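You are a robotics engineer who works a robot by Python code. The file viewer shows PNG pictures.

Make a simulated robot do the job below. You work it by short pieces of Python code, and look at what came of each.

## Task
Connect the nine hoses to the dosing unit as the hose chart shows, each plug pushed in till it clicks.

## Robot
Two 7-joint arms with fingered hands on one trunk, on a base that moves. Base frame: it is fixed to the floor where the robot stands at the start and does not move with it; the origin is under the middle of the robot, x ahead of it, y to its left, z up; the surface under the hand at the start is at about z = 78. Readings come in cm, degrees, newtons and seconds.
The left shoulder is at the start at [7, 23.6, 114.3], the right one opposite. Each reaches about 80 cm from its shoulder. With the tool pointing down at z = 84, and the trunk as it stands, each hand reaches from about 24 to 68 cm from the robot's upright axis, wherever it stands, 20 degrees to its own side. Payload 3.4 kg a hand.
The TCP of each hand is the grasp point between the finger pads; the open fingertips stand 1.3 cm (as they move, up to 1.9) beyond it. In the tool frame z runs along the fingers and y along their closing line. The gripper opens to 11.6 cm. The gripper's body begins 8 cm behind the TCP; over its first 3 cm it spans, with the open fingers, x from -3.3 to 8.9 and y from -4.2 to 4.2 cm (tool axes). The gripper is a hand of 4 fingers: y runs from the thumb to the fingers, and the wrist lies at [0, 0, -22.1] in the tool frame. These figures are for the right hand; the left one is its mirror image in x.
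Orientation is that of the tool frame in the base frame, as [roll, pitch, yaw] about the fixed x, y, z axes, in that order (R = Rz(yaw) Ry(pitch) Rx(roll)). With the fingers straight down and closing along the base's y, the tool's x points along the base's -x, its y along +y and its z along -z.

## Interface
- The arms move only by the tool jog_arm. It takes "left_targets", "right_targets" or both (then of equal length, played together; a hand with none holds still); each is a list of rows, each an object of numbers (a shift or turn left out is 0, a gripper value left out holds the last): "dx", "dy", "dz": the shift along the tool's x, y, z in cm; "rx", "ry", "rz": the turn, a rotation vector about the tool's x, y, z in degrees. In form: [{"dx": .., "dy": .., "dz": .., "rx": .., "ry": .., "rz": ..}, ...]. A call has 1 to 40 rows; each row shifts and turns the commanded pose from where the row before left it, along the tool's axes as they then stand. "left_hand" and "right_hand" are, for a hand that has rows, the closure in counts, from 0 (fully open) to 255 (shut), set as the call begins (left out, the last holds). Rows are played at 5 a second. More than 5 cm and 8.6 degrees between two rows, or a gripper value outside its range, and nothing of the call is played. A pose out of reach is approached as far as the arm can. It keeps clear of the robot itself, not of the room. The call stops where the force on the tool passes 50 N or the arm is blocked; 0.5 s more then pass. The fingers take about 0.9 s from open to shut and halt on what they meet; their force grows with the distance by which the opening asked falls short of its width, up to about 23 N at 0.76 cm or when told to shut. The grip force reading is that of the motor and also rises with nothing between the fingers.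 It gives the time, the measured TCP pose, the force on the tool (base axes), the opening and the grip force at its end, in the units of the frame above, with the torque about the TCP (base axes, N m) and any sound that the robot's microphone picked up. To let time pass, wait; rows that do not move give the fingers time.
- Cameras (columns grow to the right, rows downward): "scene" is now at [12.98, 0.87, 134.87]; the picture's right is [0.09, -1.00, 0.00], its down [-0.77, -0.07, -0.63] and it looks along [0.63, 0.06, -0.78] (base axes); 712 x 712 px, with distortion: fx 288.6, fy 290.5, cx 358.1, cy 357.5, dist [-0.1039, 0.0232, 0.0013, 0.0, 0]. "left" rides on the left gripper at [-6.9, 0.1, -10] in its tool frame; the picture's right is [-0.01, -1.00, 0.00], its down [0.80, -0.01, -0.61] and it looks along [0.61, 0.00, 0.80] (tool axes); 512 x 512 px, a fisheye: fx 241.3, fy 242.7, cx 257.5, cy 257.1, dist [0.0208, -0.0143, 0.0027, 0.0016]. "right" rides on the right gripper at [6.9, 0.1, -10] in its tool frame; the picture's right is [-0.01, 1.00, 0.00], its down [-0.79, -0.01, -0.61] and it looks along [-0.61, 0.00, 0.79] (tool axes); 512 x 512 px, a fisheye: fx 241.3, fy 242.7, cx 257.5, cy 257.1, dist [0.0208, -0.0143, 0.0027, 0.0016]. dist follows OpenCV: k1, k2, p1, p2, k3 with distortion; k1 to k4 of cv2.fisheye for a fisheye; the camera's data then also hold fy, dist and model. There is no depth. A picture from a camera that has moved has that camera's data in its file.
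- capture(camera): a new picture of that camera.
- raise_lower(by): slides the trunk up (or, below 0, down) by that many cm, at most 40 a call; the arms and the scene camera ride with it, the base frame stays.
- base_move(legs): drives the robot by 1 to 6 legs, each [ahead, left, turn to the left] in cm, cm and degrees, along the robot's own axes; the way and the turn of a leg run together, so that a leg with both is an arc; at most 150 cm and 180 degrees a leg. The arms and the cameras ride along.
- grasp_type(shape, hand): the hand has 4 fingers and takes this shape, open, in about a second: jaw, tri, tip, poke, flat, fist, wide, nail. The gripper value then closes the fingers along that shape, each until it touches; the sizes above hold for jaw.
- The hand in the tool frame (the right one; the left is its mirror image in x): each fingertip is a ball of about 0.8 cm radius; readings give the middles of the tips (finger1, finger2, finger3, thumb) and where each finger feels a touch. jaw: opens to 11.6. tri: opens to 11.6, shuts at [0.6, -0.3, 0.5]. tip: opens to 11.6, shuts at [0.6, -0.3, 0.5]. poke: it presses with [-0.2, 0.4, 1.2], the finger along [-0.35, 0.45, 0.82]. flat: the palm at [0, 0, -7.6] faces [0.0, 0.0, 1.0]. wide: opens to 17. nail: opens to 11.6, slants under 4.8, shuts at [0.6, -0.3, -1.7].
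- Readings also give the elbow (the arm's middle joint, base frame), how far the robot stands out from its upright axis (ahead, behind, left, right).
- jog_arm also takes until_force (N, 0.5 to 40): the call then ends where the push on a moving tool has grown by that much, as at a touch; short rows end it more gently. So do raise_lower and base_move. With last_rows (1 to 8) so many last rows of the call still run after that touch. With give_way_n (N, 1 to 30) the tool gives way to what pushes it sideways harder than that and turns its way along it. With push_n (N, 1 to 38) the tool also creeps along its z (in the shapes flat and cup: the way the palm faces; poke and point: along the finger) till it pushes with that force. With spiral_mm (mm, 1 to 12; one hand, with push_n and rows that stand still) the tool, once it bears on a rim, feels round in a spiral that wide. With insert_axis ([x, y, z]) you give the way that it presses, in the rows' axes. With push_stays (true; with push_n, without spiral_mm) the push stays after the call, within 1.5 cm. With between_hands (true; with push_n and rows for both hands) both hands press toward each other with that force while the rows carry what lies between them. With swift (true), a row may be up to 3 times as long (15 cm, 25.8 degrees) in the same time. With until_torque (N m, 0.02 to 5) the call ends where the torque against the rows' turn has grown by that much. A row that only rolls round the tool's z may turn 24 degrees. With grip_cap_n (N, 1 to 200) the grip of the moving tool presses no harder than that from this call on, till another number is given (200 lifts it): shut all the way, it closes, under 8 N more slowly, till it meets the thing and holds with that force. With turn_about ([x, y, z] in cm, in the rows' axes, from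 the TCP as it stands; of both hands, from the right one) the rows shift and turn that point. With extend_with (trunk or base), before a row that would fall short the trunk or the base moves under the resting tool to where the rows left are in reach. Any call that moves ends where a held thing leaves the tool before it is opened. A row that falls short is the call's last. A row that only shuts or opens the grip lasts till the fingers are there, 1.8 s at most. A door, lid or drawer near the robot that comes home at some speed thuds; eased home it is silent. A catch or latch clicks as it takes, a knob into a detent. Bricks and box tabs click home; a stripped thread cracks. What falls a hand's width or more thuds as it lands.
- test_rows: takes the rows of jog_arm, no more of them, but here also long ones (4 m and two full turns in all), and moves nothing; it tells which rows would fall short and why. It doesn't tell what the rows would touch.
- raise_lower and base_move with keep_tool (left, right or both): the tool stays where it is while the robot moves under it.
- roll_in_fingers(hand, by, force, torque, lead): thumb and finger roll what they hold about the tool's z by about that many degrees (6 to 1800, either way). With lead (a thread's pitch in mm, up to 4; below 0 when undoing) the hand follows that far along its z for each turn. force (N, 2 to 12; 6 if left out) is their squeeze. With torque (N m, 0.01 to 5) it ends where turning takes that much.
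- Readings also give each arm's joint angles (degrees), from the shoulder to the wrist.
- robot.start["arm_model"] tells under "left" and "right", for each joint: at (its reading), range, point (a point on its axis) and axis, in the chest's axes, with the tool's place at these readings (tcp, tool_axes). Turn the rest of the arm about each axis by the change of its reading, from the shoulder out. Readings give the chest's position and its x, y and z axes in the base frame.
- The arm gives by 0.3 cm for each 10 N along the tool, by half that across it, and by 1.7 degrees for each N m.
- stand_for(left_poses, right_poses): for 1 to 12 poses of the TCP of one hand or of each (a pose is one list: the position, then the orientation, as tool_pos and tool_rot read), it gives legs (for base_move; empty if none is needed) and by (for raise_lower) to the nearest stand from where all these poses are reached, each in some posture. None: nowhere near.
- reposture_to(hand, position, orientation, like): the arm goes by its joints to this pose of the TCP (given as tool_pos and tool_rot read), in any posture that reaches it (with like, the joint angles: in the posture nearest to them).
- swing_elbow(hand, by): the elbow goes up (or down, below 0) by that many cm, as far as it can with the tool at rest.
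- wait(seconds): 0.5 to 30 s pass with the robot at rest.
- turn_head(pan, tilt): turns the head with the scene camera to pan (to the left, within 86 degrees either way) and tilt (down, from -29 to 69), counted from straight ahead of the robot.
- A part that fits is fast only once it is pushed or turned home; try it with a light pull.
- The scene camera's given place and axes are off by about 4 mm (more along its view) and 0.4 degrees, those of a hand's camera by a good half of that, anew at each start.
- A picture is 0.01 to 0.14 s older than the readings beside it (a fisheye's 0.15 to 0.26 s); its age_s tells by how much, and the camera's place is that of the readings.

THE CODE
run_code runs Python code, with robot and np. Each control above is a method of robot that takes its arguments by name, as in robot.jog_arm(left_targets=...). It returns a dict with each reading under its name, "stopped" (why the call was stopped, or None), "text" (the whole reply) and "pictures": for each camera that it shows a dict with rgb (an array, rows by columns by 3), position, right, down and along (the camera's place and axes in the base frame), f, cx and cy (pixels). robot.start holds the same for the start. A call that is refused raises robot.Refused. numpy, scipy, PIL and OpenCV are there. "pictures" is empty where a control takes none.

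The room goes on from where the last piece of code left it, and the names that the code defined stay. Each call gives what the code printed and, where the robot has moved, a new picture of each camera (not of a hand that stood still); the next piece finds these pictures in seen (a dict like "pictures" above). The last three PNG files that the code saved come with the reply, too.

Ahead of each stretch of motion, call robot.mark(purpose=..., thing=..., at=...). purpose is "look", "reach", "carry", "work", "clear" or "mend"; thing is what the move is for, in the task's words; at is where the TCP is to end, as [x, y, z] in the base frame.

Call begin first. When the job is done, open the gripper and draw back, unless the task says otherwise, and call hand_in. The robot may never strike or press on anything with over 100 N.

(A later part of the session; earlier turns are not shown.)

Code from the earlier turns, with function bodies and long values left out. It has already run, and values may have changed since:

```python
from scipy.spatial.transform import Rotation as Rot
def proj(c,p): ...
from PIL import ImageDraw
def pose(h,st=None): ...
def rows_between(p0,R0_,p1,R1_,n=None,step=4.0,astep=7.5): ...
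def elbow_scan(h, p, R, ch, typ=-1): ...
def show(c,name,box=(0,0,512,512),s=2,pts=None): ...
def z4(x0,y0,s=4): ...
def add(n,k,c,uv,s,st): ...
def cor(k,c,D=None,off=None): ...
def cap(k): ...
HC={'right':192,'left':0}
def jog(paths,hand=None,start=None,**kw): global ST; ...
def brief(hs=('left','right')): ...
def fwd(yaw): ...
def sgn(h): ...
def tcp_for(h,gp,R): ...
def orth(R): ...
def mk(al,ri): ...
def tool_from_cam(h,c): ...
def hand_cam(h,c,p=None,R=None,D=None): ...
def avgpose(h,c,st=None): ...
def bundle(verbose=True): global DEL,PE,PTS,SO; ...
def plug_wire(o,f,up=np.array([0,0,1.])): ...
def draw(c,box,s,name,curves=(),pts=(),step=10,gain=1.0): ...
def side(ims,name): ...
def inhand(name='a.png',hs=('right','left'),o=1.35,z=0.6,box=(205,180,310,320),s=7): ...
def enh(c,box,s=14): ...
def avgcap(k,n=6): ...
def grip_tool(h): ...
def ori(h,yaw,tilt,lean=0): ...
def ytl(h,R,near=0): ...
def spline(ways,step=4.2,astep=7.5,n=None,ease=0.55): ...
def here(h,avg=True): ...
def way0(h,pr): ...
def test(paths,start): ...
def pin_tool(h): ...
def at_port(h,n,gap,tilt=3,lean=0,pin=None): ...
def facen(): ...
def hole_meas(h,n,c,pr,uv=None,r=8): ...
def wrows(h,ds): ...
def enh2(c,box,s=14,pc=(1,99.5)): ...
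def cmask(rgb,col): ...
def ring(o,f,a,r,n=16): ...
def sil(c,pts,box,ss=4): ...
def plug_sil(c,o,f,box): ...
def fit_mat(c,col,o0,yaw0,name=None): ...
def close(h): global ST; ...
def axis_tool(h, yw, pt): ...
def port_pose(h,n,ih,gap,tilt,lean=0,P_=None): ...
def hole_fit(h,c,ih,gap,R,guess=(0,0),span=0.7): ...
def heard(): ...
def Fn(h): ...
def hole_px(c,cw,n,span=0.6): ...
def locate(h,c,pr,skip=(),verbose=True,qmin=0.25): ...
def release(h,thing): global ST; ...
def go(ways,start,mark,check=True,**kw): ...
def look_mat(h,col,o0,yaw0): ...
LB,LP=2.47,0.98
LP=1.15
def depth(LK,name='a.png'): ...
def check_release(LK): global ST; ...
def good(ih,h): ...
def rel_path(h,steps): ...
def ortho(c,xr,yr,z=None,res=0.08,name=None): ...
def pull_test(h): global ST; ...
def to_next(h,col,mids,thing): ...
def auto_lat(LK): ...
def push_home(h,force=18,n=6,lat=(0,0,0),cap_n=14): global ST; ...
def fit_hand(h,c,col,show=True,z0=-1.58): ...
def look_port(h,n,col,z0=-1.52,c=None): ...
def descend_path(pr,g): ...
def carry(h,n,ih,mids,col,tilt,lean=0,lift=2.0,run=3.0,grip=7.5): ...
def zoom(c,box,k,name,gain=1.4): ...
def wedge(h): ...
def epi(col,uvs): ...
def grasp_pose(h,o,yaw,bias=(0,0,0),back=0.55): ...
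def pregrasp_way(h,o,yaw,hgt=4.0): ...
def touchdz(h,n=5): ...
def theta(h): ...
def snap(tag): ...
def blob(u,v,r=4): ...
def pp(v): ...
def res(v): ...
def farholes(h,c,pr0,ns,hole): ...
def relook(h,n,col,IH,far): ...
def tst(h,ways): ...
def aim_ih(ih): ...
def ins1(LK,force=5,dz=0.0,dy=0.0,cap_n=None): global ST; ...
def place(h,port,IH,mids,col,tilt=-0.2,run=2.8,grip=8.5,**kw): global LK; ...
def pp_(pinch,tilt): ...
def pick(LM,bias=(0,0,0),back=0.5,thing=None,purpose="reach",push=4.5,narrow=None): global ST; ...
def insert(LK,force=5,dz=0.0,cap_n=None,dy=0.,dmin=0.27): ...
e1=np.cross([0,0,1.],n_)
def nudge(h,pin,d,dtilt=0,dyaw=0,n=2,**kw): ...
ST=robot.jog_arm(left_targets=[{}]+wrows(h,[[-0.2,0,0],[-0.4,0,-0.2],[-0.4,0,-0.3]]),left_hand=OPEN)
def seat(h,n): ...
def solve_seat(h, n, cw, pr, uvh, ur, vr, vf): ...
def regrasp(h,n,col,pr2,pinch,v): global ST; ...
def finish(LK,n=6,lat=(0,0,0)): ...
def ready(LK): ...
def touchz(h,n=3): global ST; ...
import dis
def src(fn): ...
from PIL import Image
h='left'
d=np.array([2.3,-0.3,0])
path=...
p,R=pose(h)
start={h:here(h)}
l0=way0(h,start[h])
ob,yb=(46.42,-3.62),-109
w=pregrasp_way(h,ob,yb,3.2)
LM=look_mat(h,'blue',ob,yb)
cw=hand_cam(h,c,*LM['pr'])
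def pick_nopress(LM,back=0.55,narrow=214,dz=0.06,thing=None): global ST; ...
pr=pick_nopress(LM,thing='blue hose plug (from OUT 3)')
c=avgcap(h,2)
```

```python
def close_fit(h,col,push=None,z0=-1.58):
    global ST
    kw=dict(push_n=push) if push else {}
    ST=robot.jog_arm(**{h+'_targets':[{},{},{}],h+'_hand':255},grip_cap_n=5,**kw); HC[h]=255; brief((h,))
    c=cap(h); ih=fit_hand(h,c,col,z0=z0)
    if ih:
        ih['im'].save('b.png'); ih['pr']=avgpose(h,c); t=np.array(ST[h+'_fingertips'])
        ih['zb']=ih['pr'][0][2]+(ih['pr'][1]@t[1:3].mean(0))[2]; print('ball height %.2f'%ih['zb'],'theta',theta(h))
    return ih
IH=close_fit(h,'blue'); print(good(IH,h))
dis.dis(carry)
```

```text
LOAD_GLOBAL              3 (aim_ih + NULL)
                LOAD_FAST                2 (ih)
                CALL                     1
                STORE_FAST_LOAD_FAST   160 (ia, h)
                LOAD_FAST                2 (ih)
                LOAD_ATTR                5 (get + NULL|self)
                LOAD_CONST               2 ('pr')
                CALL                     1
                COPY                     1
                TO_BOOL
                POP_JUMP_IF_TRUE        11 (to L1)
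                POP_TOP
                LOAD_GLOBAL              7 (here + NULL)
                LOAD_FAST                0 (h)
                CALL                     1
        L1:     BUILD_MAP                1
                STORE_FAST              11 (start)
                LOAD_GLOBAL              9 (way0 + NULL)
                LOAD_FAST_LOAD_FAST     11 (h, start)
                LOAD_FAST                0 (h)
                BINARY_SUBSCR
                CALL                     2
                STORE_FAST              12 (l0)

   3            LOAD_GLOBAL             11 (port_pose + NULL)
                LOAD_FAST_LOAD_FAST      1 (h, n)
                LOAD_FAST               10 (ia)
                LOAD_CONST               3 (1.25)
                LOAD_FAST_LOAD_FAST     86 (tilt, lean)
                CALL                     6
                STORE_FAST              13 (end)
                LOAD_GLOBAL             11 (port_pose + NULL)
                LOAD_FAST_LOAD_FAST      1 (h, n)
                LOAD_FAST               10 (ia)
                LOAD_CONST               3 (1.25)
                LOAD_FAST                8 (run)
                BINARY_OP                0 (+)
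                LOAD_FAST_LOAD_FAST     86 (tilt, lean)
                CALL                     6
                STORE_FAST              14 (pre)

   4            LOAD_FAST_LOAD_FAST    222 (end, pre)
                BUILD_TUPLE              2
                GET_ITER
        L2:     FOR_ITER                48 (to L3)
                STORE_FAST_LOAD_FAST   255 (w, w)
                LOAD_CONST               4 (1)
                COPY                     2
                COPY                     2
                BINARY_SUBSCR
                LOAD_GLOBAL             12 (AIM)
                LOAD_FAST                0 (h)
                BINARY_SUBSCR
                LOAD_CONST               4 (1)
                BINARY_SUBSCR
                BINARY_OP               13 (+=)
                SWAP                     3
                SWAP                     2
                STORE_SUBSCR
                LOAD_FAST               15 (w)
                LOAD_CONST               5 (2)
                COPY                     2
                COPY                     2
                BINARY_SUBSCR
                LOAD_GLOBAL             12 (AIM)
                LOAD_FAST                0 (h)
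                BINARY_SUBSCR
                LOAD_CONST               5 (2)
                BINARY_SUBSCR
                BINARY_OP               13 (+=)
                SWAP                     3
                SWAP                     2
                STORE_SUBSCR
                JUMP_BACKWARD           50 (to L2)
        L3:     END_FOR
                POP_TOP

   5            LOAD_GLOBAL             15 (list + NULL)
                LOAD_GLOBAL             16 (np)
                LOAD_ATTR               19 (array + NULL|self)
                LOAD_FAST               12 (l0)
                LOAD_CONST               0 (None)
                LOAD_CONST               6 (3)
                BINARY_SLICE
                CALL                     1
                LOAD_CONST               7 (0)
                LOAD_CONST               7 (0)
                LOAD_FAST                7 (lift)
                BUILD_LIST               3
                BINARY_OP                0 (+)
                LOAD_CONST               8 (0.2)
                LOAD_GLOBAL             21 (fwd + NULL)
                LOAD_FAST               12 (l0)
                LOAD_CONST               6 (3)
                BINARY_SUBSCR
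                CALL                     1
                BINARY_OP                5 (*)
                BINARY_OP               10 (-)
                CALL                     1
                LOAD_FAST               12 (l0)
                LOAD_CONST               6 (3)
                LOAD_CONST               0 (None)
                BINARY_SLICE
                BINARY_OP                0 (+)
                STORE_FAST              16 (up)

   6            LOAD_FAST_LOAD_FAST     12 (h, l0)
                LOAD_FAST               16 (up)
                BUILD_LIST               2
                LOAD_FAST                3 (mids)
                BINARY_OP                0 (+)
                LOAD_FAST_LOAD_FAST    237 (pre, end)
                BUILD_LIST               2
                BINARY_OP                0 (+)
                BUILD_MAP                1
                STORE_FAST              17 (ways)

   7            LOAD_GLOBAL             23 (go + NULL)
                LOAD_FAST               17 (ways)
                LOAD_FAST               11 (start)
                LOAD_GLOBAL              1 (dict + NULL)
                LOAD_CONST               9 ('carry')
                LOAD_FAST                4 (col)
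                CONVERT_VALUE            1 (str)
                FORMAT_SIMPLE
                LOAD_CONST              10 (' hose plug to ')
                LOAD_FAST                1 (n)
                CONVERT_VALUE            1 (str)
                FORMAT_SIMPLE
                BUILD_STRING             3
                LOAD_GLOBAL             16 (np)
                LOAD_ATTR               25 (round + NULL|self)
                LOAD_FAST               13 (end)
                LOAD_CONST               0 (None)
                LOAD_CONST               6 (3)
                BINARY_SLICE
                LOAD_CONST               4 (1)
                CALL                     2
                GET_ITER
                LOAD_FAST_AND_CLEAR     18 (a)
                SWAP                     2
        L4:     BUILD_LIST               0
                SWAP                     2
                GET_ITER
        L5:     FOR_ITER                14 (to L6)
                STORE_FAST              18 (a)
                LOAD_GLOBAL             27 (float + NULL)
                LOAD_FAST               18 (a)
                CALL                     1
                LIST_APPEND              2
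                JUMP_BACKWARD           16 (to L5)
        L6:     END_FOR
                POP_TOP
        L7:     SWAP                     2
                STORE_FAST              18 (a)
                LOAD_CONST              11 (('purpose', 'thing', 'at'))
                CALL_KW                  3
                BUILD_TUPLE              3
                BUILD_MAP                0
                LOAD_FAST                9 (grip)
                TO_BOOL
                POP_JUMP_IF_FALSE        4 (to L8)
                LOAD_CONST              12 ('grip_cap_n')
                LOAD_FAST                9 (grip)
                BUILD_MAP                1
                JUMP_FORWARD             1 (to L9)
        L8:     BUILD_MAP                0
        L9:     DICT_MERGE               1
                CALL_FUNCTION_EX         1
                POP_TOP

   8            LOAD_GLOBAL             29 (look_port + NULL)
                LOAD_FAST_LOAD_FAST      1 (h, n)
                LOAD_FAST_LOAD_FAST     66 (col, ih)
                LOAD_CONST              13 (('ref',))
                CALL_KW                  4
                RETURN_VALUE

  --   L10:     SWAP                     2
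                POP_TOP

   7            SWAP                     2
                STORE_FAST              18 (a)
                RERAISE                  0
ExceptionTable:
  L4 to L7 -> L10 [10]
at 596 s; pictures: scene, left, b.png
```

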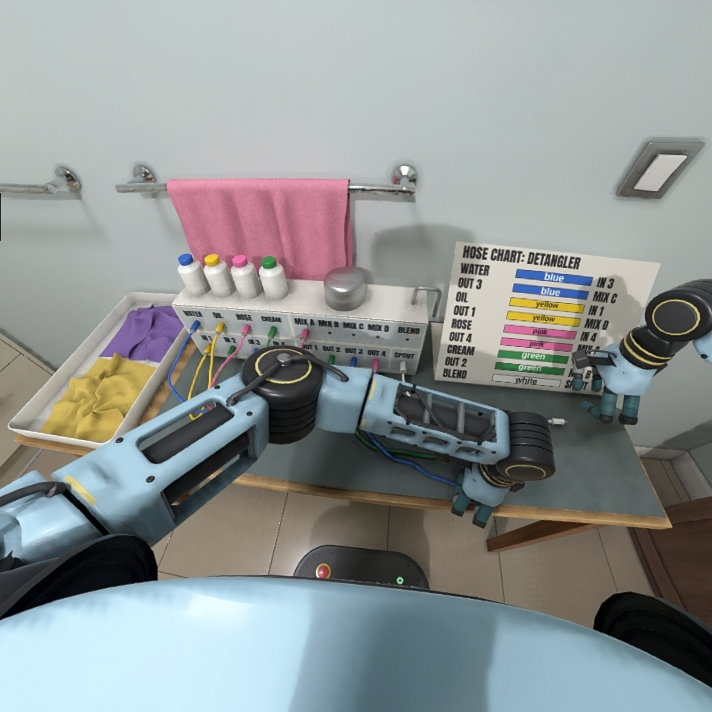

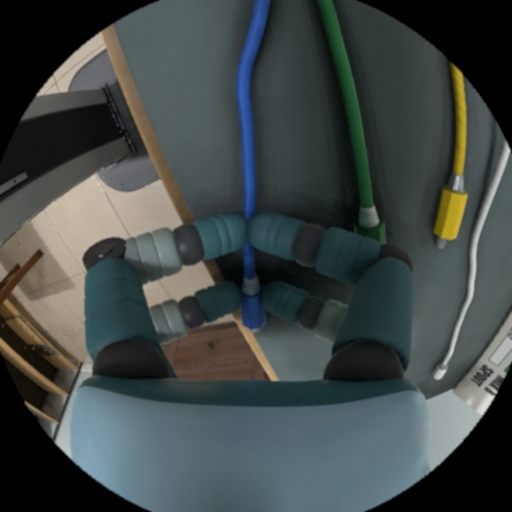

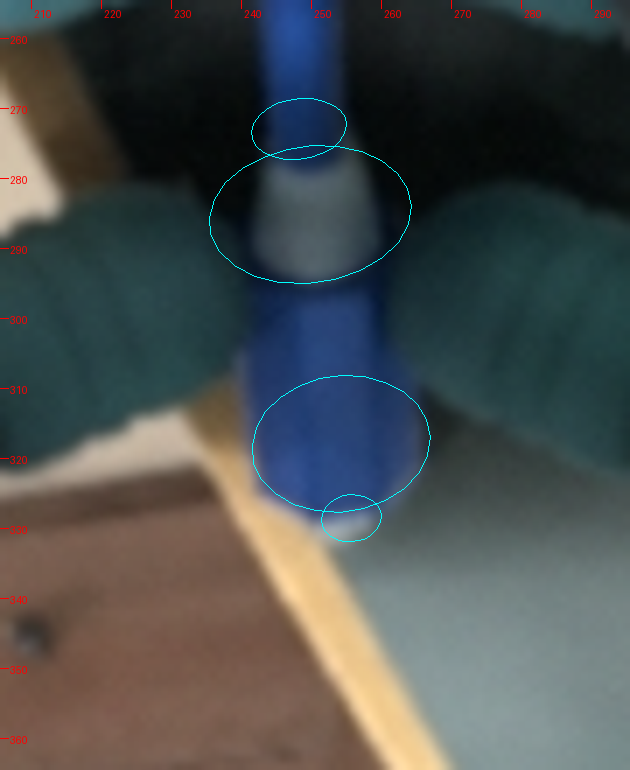

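```python
brief((h,)); print({k:np.round(v,2) for k,v in IH.items() if k in('back','y','z','yaw','pitch','pin','zb')},theta(h),good(IH,h))
c=avgcap(h,4); ih2=fit_hand(h,c,'blue',z0=-1.65); ih2['im'].save('a.png')
```

```text
t 595.7 stopped: None | base [18.77, 16.0, 0.1]
  left [46.91, -2.26, 78.59] [180.0, 1.2, -108.7] F [-0.2, -0.4, 1.0] [0.2, -0.05, 0.73] M [0.01, 0.01, 0.03] w 0.0 g 5.1 
    tips [[-1.95, 0.85, -1.58], [1.96, 1.21, -1.86], [1.91, -1.14, -1.74], [-1.89, -0.64, -1.57]] q [70.2, -20.1, -99.6, 76.9, 72.1, -84.6, -99.1]
  >> left_touch: [-, [1.83, 0.68, -1.58], [1.94, -0.63, -1.56], -]
{'pin': array([ 4.74, -0.3 , -1.67]), 'back': np.float64(0.77), 'y': np.float64(-0.06), 'z': np.float64(-1.57), 'yaw': np.float64(-4.83), 'pitch': np.float64(1.95), 'zb': np.float64(80.23)} [28. 19.] True
in hand: back 0.85 y -0.06 z -1.64 yaw -5.0 pitch 1.7 pin [ 4.66 -0.3  -1.72]
at 596 s; pictures: a.png
```

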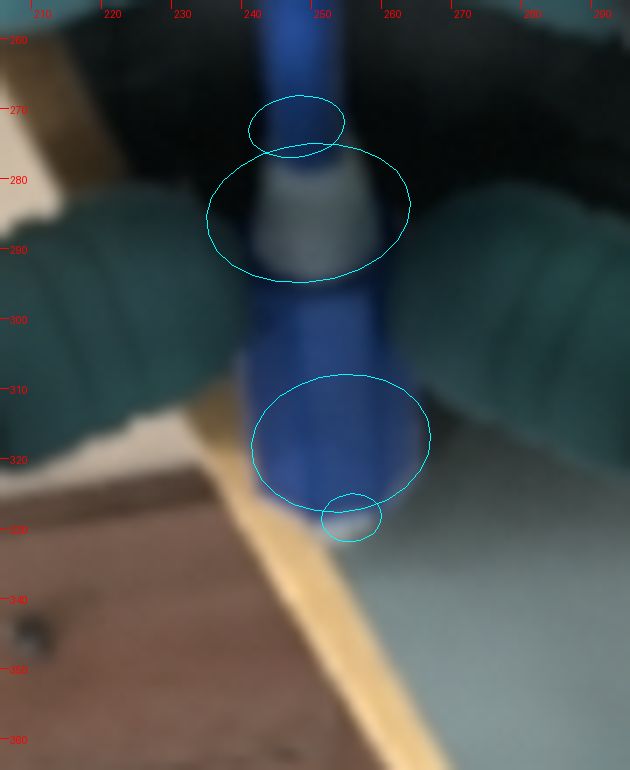

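```python
ST=robot.jog_arm(**{h+'_targets':[{}]*4},grip_cap_n=2.5,push_n=4.5); brief((h,)); print(theta(h))
ST=robot.jog_arm(**{h+'_targets':[{}]*2},grip_cap_n=5.5,push_n=4.5); brief((h,)); print(theta(h))
def refit(h,col,z0=-1.58):
    c=avgcap(h,2); ih=fit_hand(h,c,col,z0=z0)
    if ih:
        ih['im'].save('b.png'); ih['pr']=avgpose(h,c); t=np.array(ST[h+'_fingertips'])
        ih['zb']=ih['pr'][0][2]+(ih['pr'][1]@t[1:3].mean(0))[2]; print('ball height %.2f'%ih['zb'],'theta',theta(h))
    return ih
IH=refit(h,'blue'); print(good(IH,h))
```

```text
t 597.1 stopped: None | base [18.77, 16.01, 0.1]
  left [46.9, -2.27, 78.54] [180.0, 1.1, -108.7] F [0.5, -0.4, 4.4] [0.27, 0.15, 2.97] M [-0.05, -0.03, 0.01] w 0.0 g 3.2 
    tips [[-1.95, 0.85, -1.58], [1.96, 1.21, -1.86], [1.91, -1.29, -1.74], [-1.89, -0.64, -1.57]] q [70.1, -20.0, -99.6, 76.8, 72.1, -84.5, -99.2]
  >> left_touch: [-, [1.85, 0.73, -1.58], [1.86, -0.67, -1.65], -]
[30.  8.]
t 597.9 stopped: None | base [18.77, 16.01, 0.1]
  left [46.91, -2.21, 78.51] [179.9, 1.0, -108.6] F [0.3, -0.1, 2.8] [0.77, 0.37, 3.88] M [-0.07, 0.04, 0.04] w 0.0 g 5.7 
    tips [[-1.95, 0.85, -1.58], [1.96, 1.21, -1.86], [1.88, -1.18, -1.81], [-1.89, -0.64, -1.57]] q [70.0, -20.1, -99.6, 76.8, 72.0, -84.5, -99.1]
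  >> left_touch: [-, [1.74, 0.58, -1.68], [1.92, -0.74, -1.57], -]
[16. 29.]
in hand: back 0.74 y -0.05 z -1.57 yaw -4.7 pitch 1.2 pin [ 4.77 -0.29 -1.63]
ball height 80.23 theta [16. 29.]
True
at 598 s; pictures: scene, b.png
```

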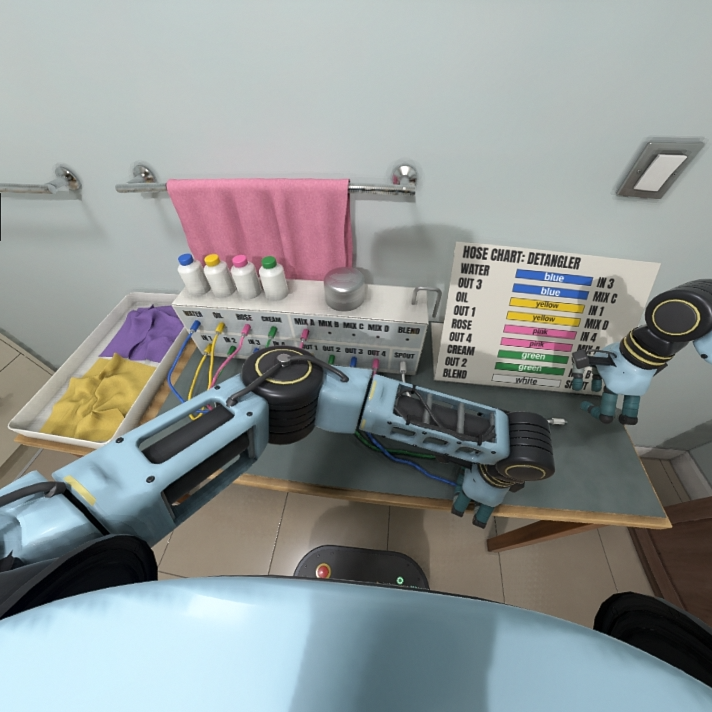

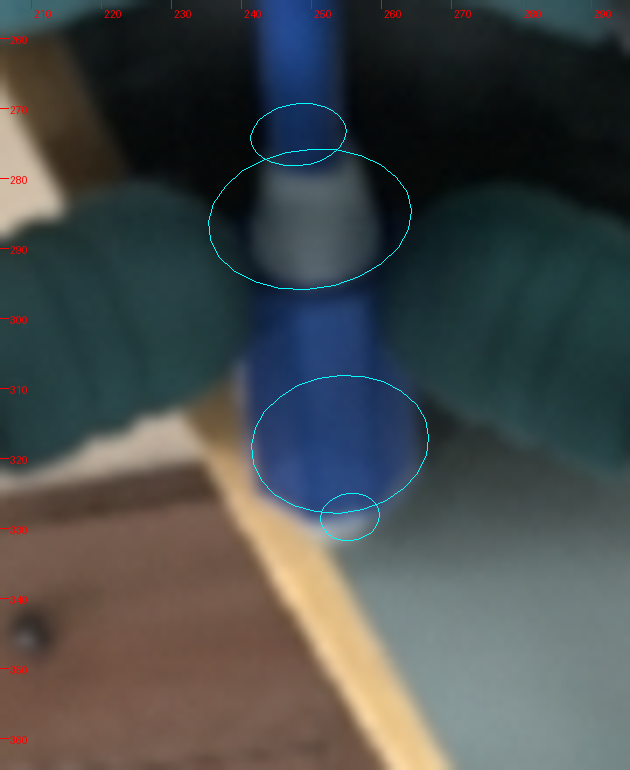

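```python
p,R=pose(h); lft=np.cross([0,0,1.],fwd(-108.6))
R1=Rot.from_rotvec(np.radians(1.0)*lft).as_matrix()@R
gp=p+R@np.array([1.9,0,-1.72]); p1=gp+lft*0.1-fwd(-108.6)*0.15-R1@np.array([1.9,0,-1.72])
print(ytl(h,R1))
jog({h:[(p+[0,0,0.06],R),(p1+[0,0,0.03],R1),(p1,R1)]},hand={h:223}); 
ST=robot.jog_arm(**{h+'_targets':[{}]*3},push_n=4.0); brief((h,))
IH=close_fit(h,'blue',push=4.5); print(good(IH,h))
```

```text
[-108.6   -2.     0.1]
t 600.3 stopped: None | base [18.77, 16.0, 0.1]
  left [46.98, -2.17, 78.39] [-180.0, 2.2, -108.7] F [1.2, -2.7, 4.0] [-0.07, -1.3, 2.89] M [-0.07, 0.01, 0.02] w 1.5 g 0.0 
    tips [[-1.95, 1.5, -1.64], [1.86, 1.49, -1.78], [1.87, -1.53, -1.76], [-1.89, -1.49, -1.69]] q [70.2, -20.8, -99.9, 75.8, 72.1, -85.2, -99.4]
  >> left_touch: [-, [2.3, 1.23, -0.92], [2.34, -1.28, -0.91], -]
t 601.9 stopped: None | base [18.77, 16.01, 0.1]
  left [47.04, -2.25, 78.34] [179.9, 2.3, -108.7] F [0.9, -0.2, 4.9] [0.2, -0.48, 2.65] M [-0.02, 0.04, 0.02] w 0.09 g 4.3 
    tips [[-1.89, 0.75, -1.72], [1.92, 1.3, -1.77], [1.94, -1.35, -1.74], [-1.87, -0.83, -1.65]] q [70.1, -21.0, -100.0, 75.4, 72.2, -85.3, -99.5]
  >> left_touch: [-, [1.96, 0.79, -1.47], [1.92, -0.78, -1.61], -]
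in hand: back 0.50 y -0.02 z -1.58 yaw -2.7 pitch 2.6 pin [ 5.02 -0.17 -1.72]
ball height 79.97 theta [30. 13.]
True
at 602 s; pictures: scene, b.png
```

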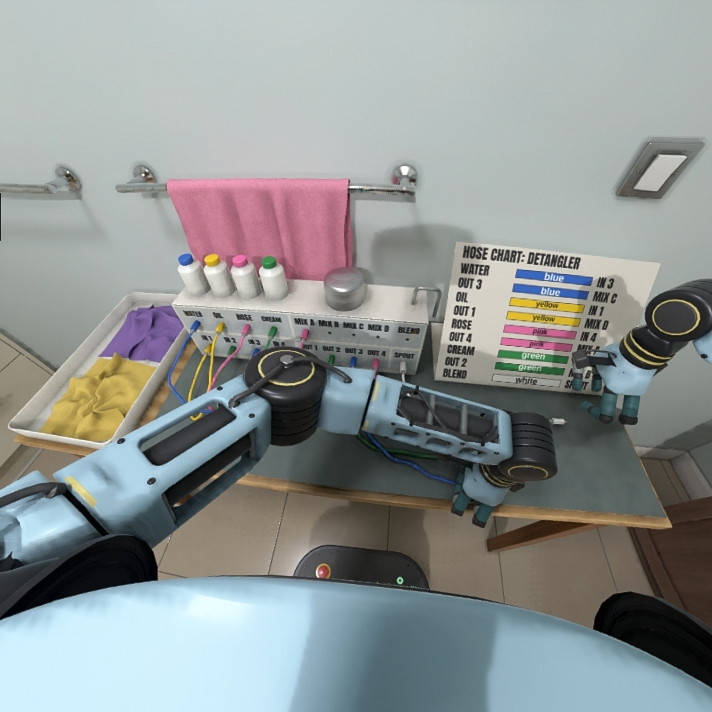

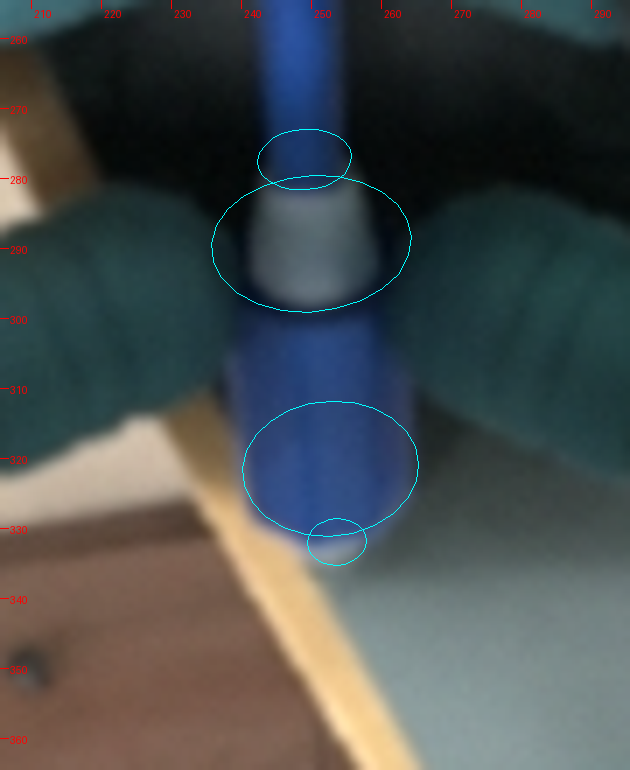

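```python
c=avgcap(h,2); im=Image.fromarray(np.clip(c['rgb']*1.5,0,255).astype(np.uint8)).resize((1280,1280),Image.BICUBIC); d=ImageDraw.Draw(im)
ia=aim_ih(IH)
for lean,colr in ((0,(255,0,0)),(10,(255,255,0)),(20,(0,255,255)),(30,(255,0,255))):
    w=port_pose(h,'MIX C',ia,1.25,0,lean); cw=hand_cam(h,c,np.array(w[:3]),ori(h,*w[3:]))
    for n in ('MIX A','MIX B','MIX C','MIX D','BLEND','OUT 1','OUT 2','OUT 3','OUT 4','SPOUT'):
        u,v=proj(cw,PTS[n])[0]*2.5; d.ellipse([u-8,v-8,u+8,v+8],outline=colr); d.text((u+9,v-5),n,fill=colr)
im.save('a.png'); print(w)
```

```text
[np.float64(65.77354696971216), np.float64(20.816945317745162), np.float64(90.150475214045), np.float64(-4.103959822280087), 0, 30]
at 602 s; pictures: a.png
```

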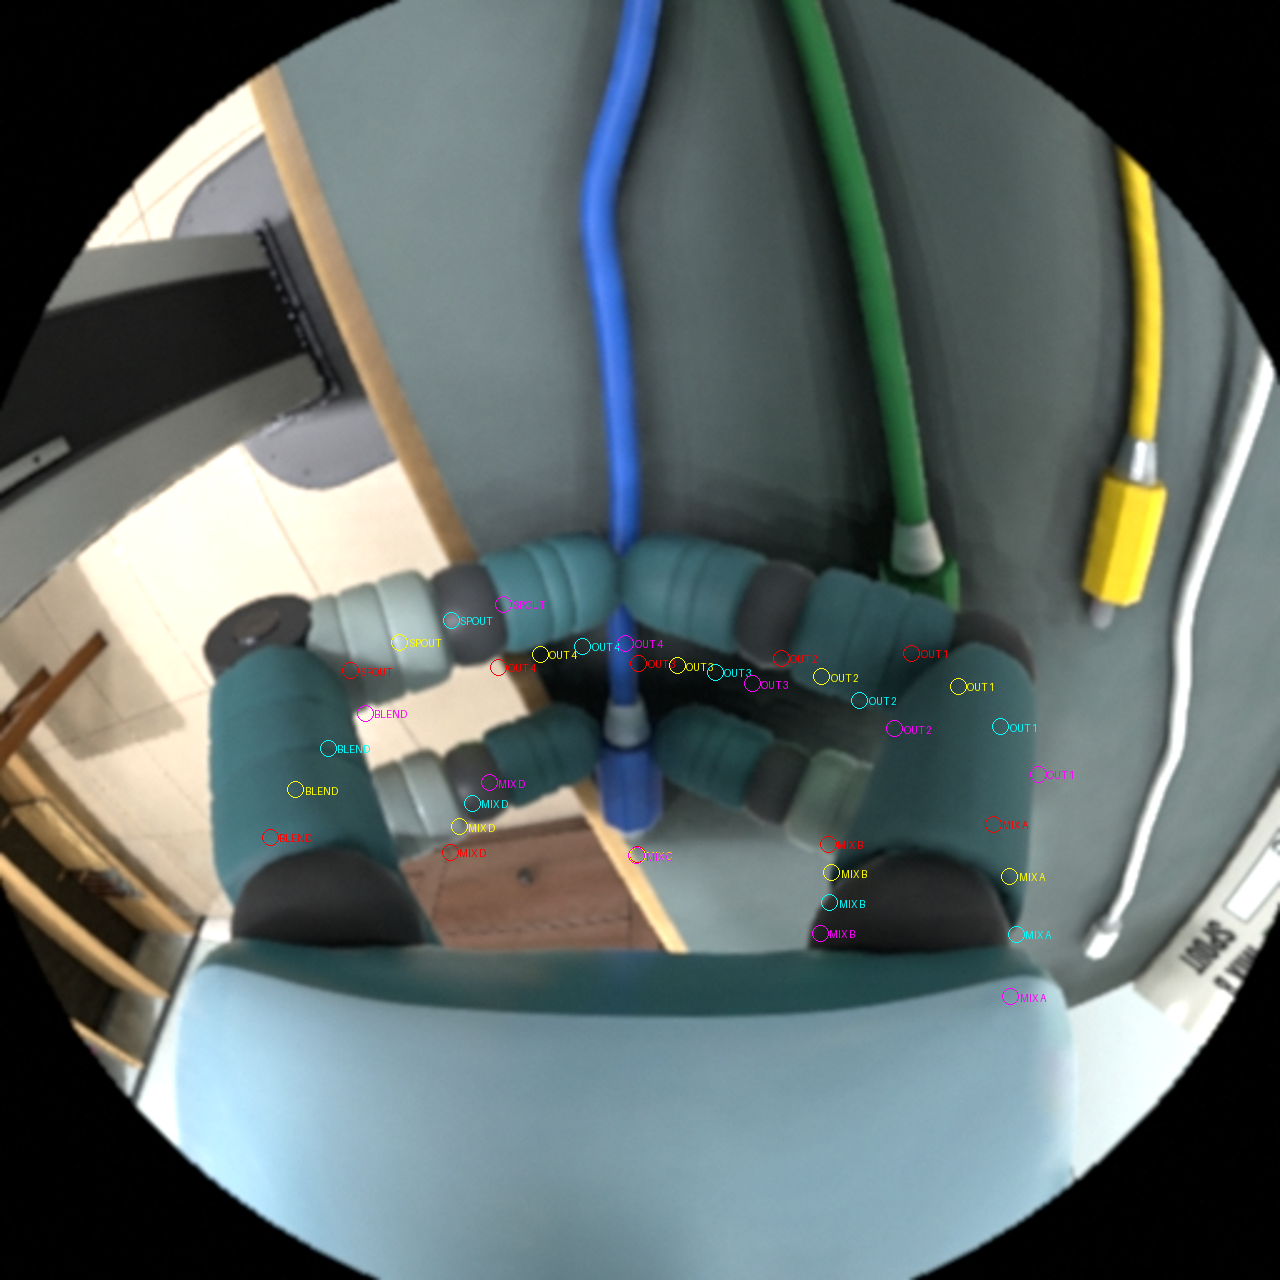

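```python
mids=[[48.3,2.5,86.0,-85,-1,0],[52.0,11.0,91.0,-45,0,0],[58.0,18.6,91.3,-12,0,0]]
done=place(h,'MIX C',IH,mids,'blue',tilt=0,run=2.8,grip=9)
print(done)
```

```text
t 607.3 stopped: None | base [18.77, 16.01, 0.1]
  left [66.03, 21.67, 89.78] [-180.0, -0.1, -4.1] F [0.6, -0.4, -0.3]  M [0.02, -0.02, 0.01] w 0.04 g 8.9 
    tips [[-1.84, 0.77, -1.74], [1.92, 1.3, -1.77], [1.89, -1.24, -1.79], [-1.85, -0.63, -1.71]] q [79.0, 25.2, -80.0, 94.1, 80.2, -95.7, -26.5]
  >> left_touch: [-, [1.81, 0.72, -1.57], [1.86, -0.64, -1.64], -]
in hand: back 0.49 y -0.00 z -1.49 yaw -1.9 pitch 0.9 pin [ 5.03 -0.1  -1.54]
Traceback (most recent call last):
  File "code186", line 3, in <module>
    done=place(h,'MIX C',IH,mids,'blue',tilt=0,run=2.8,grip=9)
  File "code134", line 20, in place
    LK=carry(h,port,IH,mids,col,tilt,run=run,grip=grip)
  File "code55", line 24, in locate
    r=hole_px(c,cw,n)
  File "code55", line 6, in hole_px
    P_=PTS[n]; e1=np.cross([0,0,1.],facen()); e2=np.array([0,0,1.])
       ~~~^^^
KeyError: 'crop'
at 607 s; pictures: scene, left
```

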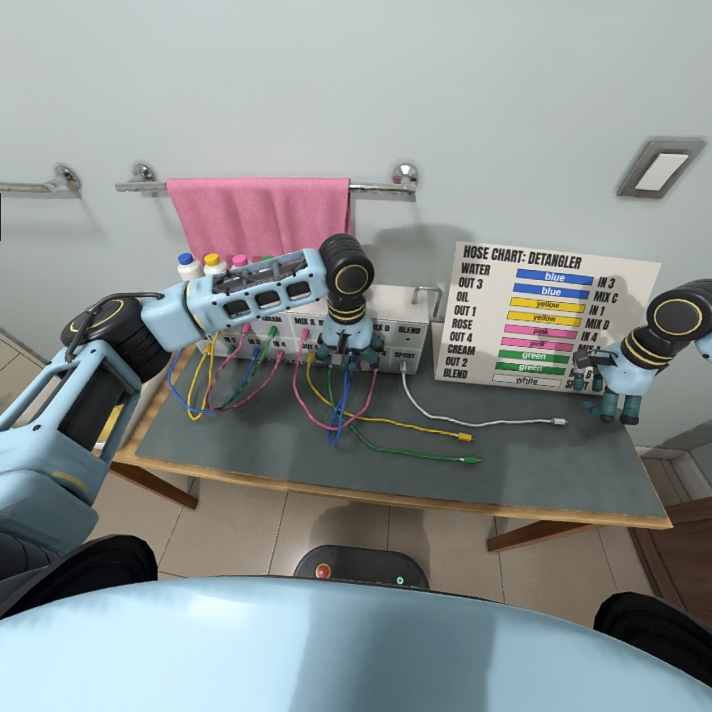

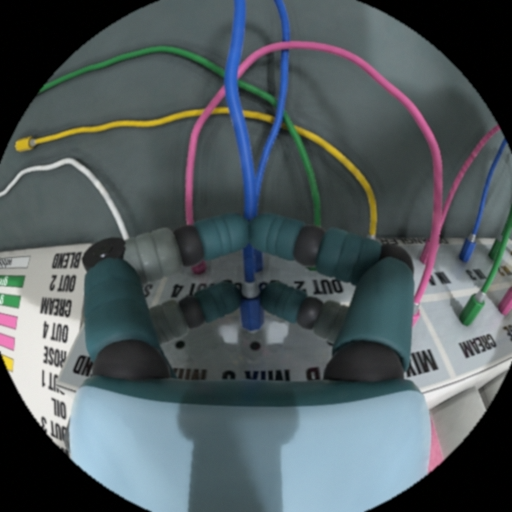

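```python
names=[n for n in PTS if n[0].isupper()]; assert len(names)==18
LK=look_port(h,'MIX C','blue',ref=IH)
done=ready(LK) and LK['nl']>=2 and insert(LK)
print(done)
```

```text
in hand: back 0.49 y -0.01 z -1.50 yaw -1.8 pitch 1.0 pin [ 5.02 -0.11 -1.55]
landmarks [('MIX C', 0.43, 0.0), ('MIX D', 0.45, 0.0)] shift [-0.16 -0.11 -0.08 -0.    0.   -0.01]
gap 1.29 offset (left,up) by map [0.07 0.23] seen [0.06 0.24] q 5.0 plug heading -0.9 pitch 1.0
t 610.1 stopped: stopped in row 11 (left hand): the force on the tool changed by as much as was asked; the commanded pose now lies on the row's line, as far along as the tool got | base [18.77, 16.01, 0.1]
  left [67.67, 21.72, 90.09] [-180.0, -0.3, -4.2] F [-2.3, -0.9, 0.3]  M [0.02, -0.02, 0.02] w 0.03 g 8.8 
    tips [[-1.84, 0.77, -1.74], [1.86, 1.2, -1.79], [1.84, -1.04, -1.78], [-1.85, -0.63, -1.71]] q [79.6, 23.4, -79.6, 89.1, 80.0, -95.8, -29.8]
  >> left_touch: [-, [1.82, 0.68, -1.59], [1.94, -0.65, -1.54], -]
  >> stopped in row 11 (left hand): the force on the tool changed by as much as was asked; the commanded pose now lies on the row's line, as far along as the tool got
in hand: back 0.77 y -0.01 z -1.46 yaw -3.0 pitch 0.3 pin [ 4.74 -0.16 -1.48]
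landmarks []
depth 0.30 (by travel 0.42) pin off axis [0.01 0.23 0.17] landmarks 0
t 611.8 stopped: None | base [18.77, 16.0, 0.1]
  left [68.74, 21.64, 90.14] [-180.0, -0.3, -4.1] F [-2.4, 0.9, 2.3]  M [0.01, -0.07, 0.02] w 0.0 g 5.1 
    tips [[-1.95, 0.63, -1.69], [1.98, 1.19, -1.9], [1.84, -1.04, -1.9], [-1.85, -0.46, -1.73]] q [80.0, 22.0, -79.5, 85.7, 79.9, -95.7, -31.7]
  >> left_touch: [-, [1.68, 0.61, -1.32], [2.07, -0.58, -1.29], -]
[45. 53.]
in hand: back 1.81 y -0.00 z -1.48 yaw -16.6 pitch 1.6 pin [ 3.64 -0.52 -1.53]
landmarks []
depth 0.31 (by travel 1.52) pin off axis [0.02 0.63 0.27] landmarks 0
NO SNAP
False
at 612 s; pictures: scene, left, c.png, a.png, b.png
```

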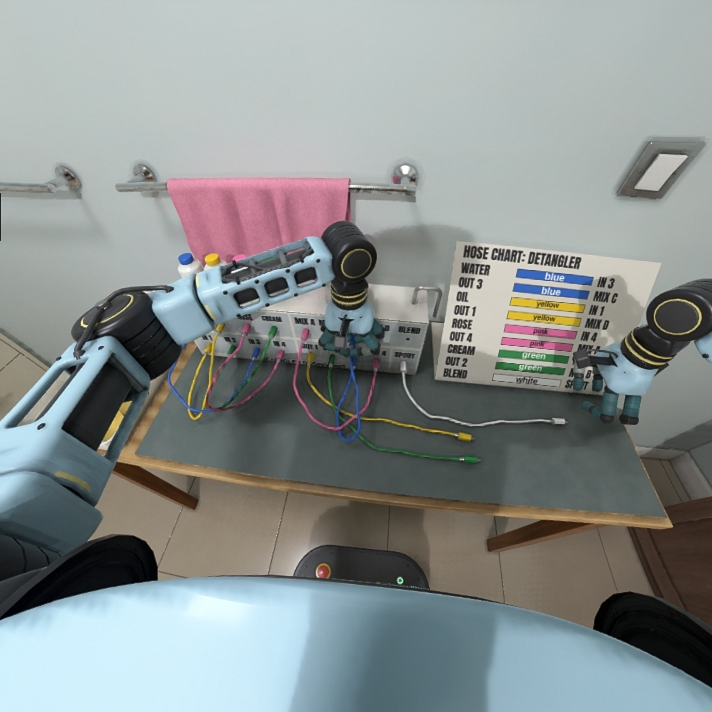

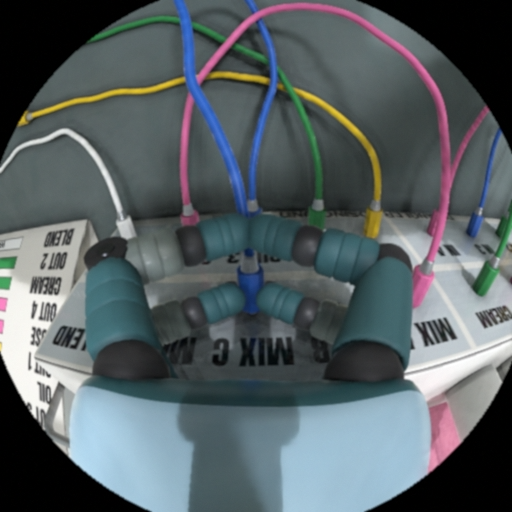

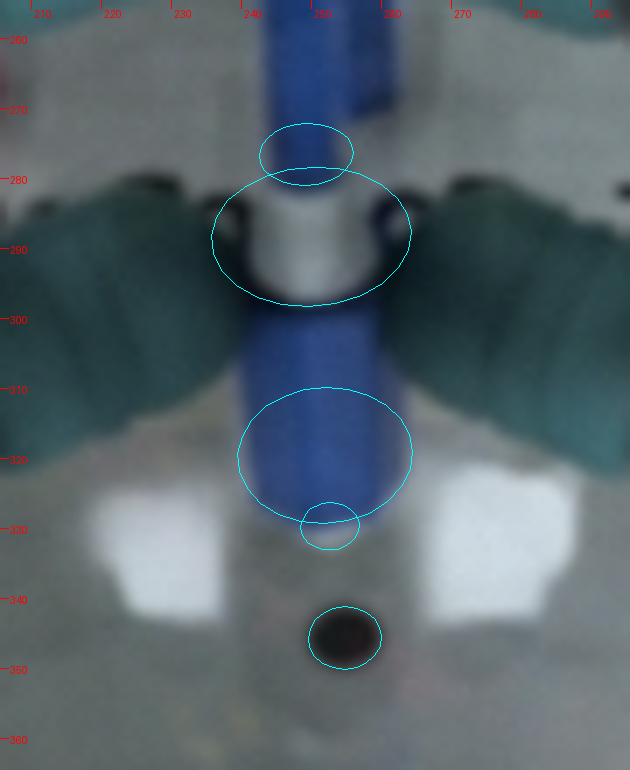

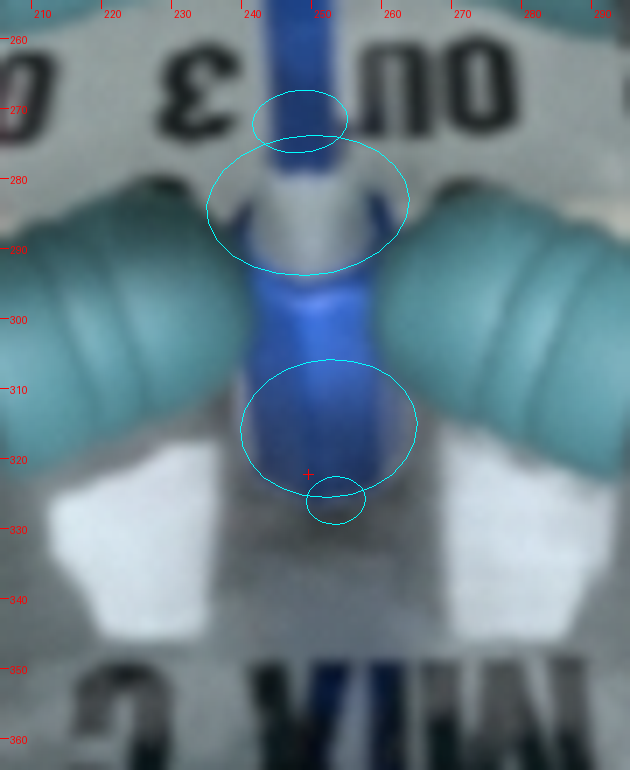

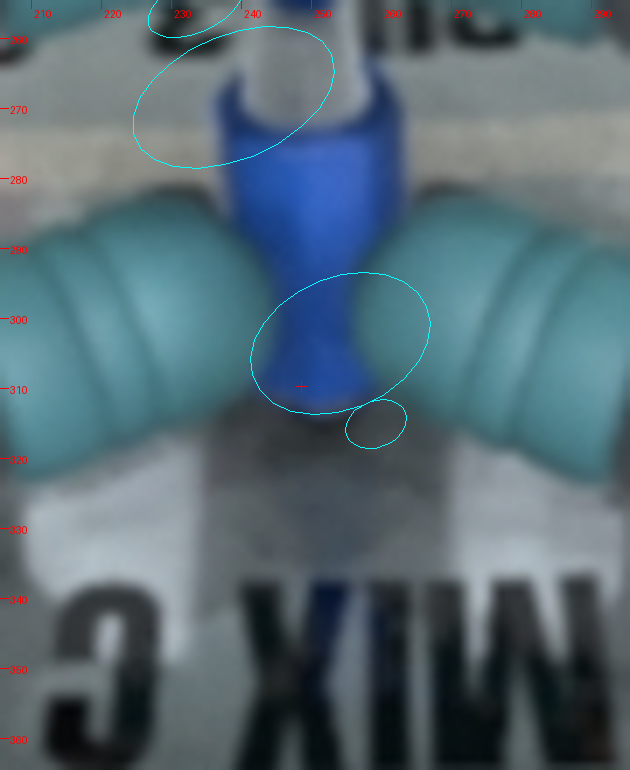

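```python
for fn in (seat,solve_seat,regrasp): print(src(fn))
c=avgcap(h,4); pr0=avgpose(h,c); SH=LK['pr'][0]-LK['pr0'][0]; print(SH)
prC=(pr0[0]+SH,pr0[1]); cw=hand_cam(h,c,*prC)
ims=[]
for dep in (0.3,0.7,1.15):
    o=PTS['MIX C']+facen()*(dep-LB-LP)
    ims.append(draw(cw,(220,245,285,340),7,None,plug_wire(o,facen()),[PTS['MIX C']],gain=1.4))
side(ims,'a.png')
```

```text
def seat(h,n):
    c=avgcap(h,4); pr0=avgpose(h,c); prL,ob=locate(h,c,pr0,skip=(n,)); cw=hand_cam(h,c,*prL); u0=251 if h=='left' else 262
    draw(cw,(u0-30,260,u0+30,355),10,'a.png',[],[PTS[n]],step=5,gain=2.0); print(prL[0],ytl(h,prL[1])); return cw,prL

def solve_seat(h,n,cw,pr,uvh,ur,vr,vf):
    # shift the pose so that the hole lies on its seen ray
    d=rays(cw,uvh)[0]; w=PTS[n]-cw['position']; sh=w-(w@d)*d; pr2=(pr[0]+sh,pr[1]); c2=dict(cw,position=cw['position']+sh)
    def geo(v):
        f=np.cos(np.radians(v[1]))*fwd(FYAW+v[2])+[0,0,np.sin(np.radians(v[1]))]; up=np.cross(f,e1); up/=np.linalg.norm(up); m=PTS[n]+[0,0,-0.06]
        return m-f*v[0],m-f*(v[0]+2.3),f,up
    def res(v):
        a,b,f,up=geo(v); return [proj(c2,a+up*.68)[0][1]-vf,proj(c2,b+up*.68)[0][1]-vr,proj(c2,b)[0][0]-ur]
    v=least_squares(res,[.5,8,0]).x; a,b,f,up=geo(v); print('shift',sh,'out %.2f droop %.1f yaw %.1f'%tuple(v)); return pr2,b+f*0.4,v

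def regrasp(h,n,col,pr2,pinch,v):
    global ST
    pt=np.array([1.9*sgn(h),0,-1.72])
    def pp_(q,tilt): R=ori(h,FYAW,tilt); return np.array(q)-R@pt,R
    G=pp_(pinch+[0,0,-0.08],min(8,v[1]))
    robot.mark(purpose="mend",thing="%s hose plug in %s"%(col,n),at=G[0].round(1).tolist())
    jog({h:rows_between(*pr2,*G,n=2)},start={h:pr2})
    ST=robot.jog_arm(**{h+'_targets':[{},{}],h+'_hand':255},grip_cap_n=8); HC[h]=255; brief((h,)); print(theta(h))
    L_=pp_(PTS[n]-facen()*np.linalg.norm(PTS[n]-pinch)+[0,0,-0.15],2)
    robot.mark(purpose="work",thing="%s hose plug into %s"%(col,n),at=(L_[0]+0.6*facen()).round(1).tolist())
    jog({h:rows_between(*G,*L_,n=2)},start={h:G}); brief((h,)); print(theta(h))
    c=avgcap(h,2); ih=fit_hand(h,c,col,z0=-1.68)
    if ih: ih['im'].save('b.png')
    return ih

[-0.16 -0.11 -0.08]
at 612 s; pictures: a.png
```

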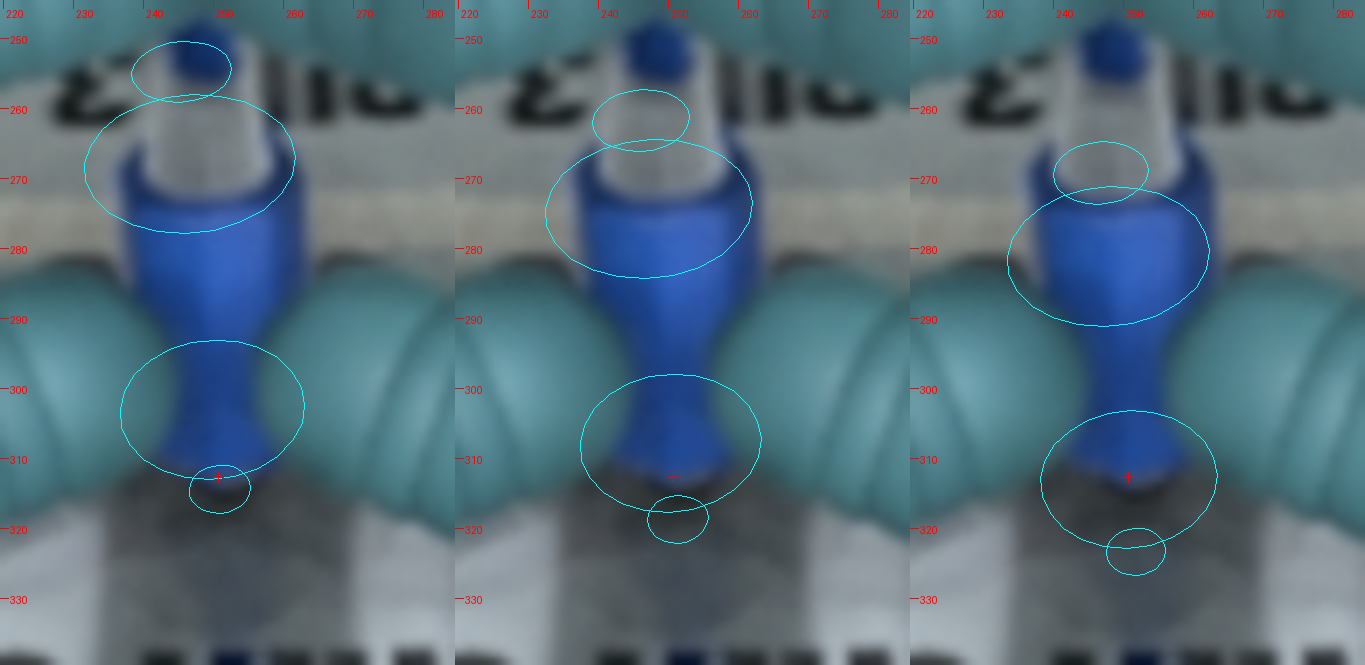

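```python
print(e1)
pr2,pinch,v=solve_seat(h,'MIX C',cw,prC,(251.5,312.4),249.7,273.3,313.6)
pt=np.array([1.9,0,-1.72]); print('pinch target',pinch,'pinch now',pr2[0]+pr2[1]@pt, 'port',PTS['MIX C'],ytl(h,pr2[1]))
zoom(c,(200,190,300,340),8,'a.png',gain=1.6)
for l in ST['text'].split('\n'): print(l)
```

```text
[ 0.02  1.   -0.  ]
shift [ 0.01 -0.04  0.01] out 0.27 droop 20.5 yaw -0.6
pinch target [70.06 21.41 90.57] pinch now [70.5  21.4  91.77] port [72.1  21.34 91.39] [-4.02  0.27  0.02]
time_s: 611.8
left_tool_pos: [68.74, 21.64, 90.14]
left_tool_rot: [-180.0, -0.3, -4.1]
left_wrist_force: [-2.4, 0.9, 2.3]
left_moment: [0.01, -0.07, 0.02]
left_width: 0.0
left_finger_force: 5.1
left_shape: nail
left_fingertips: [[-1.95, 0.63, -1.69], [1.98, 1.19, -1.9], [1.84, -1.04, -1.9], [-1.85, -0.46, -1.73]]
left_touch: [-, [1.68, 0.61, -1.32], [2.07, -0.58, -1.29], -]
left_joint angles: [80.0, 22.0, -79.5, 85.7, 79.9, -95.7, -31.7]
left_elbow: [52.14, 47.33, 109.65]
right_tool_pos: [60.41, -22.34, 90.96]
right_tool_rot: [179.9, 0.1, 89.9]
right_wrist_force: [-0.2, 0.5, -0.3]
right_moment: [-0.01, -0.01, 0.01]
right_width: 2.41
right_finger_force: 0.0
right_shape: nail
right_fingertips: [[1.93, 2.01, -1.69], [-1.93, 1.97, -1.79], [-1.91, -2.03, -1.72], [1.84, -2.0, -1.65]]
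right_joint angles: [75.6, 82.3, -75.7, 111.3, 88.1, -90.6, 28.9]
right_elbow: [32.24, -34.4, 113.14]
left joints allow a turn about the tool's z of: [140.0, -210.0]
trunk travel left (down, up): [-64.5, 29.5]
robot x, y, heading: [18.77, 16.0, 0.1]
stands out: [54.6, 26.3, 37.9, 56.8]
chest position: [18.93, 15.88, 113.73]
chest axes: [[1.0, 0.0001, -0.0016], [-0.0001, 1.0, 0.0011], [0.0016, -0.0011, 1.0]]
head pan, tilt: [5.3, 50.8]
at 612 s; pictures: a.png
```

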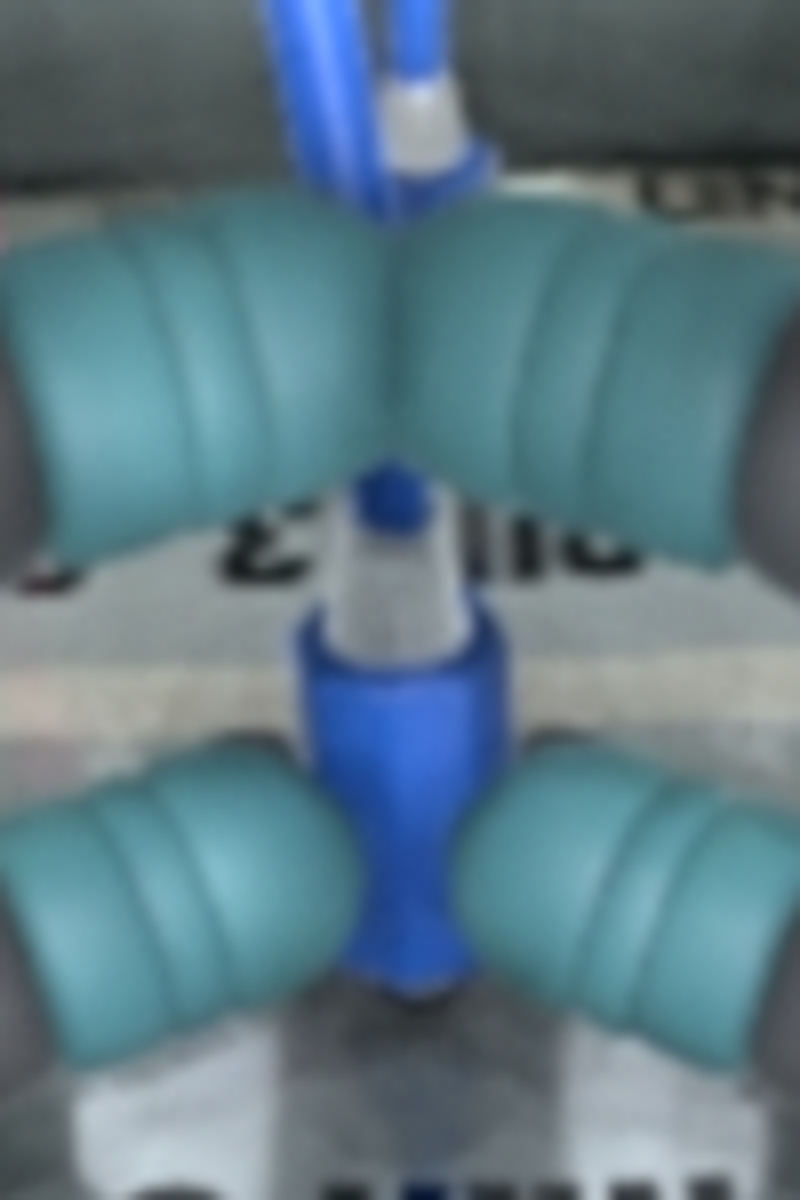

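```python
p,R=pose(h)
robot.mark(purpose='mend',thing='blue hose plug in MIX C',at=(p-facen()*1.2).round(1).tolist())
jog({h:[(p+[0,0,0.18],R),(p+[0,0,0.32],R)]}); brief((h,))
jog({h:[(p+[0,0,0.34],R),(p+[0,0,0.34]-facen()*0.1,R),(p+[0,0,0.2]-facen()*0.7,R),(p+[0,0,0.0]-facen()*1.2,R)]},hand={h:212}); brief((h,))
cw,prL=seat(h,'MIX C')
```

```text
t 612.9 stopped: None | base [18.77, 16.0, 0.1]
  left [68.85, 21.75, 90.28] [-180.0, 0.0, -4.1] F [-0.3, -0.5, 0.8]  M [0.04, 0.03, -0.05] w 0.0 g 8.4 
    tips [[-1.95, 0.63, -1.69], [1.98, 1.19, -1.9], [1.86, -0.91, -1.96], [-1.85, -0.46, -1.73]] q [80.2, 22.0, -79.3, 85.5, 80.1, -96.0, -32.0]
  >> left_touch: [-, [2.09, 0.7, -1.08], [2.27, -0.6, -1.07], -]
t 614.2 stopped: None | base [18.77, 16.01, 0.1]
  left [67.63, 21.69, 90.31] [-180.0, -0.1, -4.1] F [0.8, -0.4, 0.3]  M [-0.01, 0.0, 0.0] w 1.99 g 0.1 
    tips [[-1.95, 1.82, -1.83], [1.83, 1.81, -1.67], [1.84, -1.75, -1.85], [-1.92, -1.86, -1.76]] q [79.6, 23.3, -79.2, 89.3, 80.0, -96.2, -29.6]
landmarks []
[67.57 21.69 90.25] [-3.99  0.17  0.01]
at 614 s; pictures: scene, left, a.png
```

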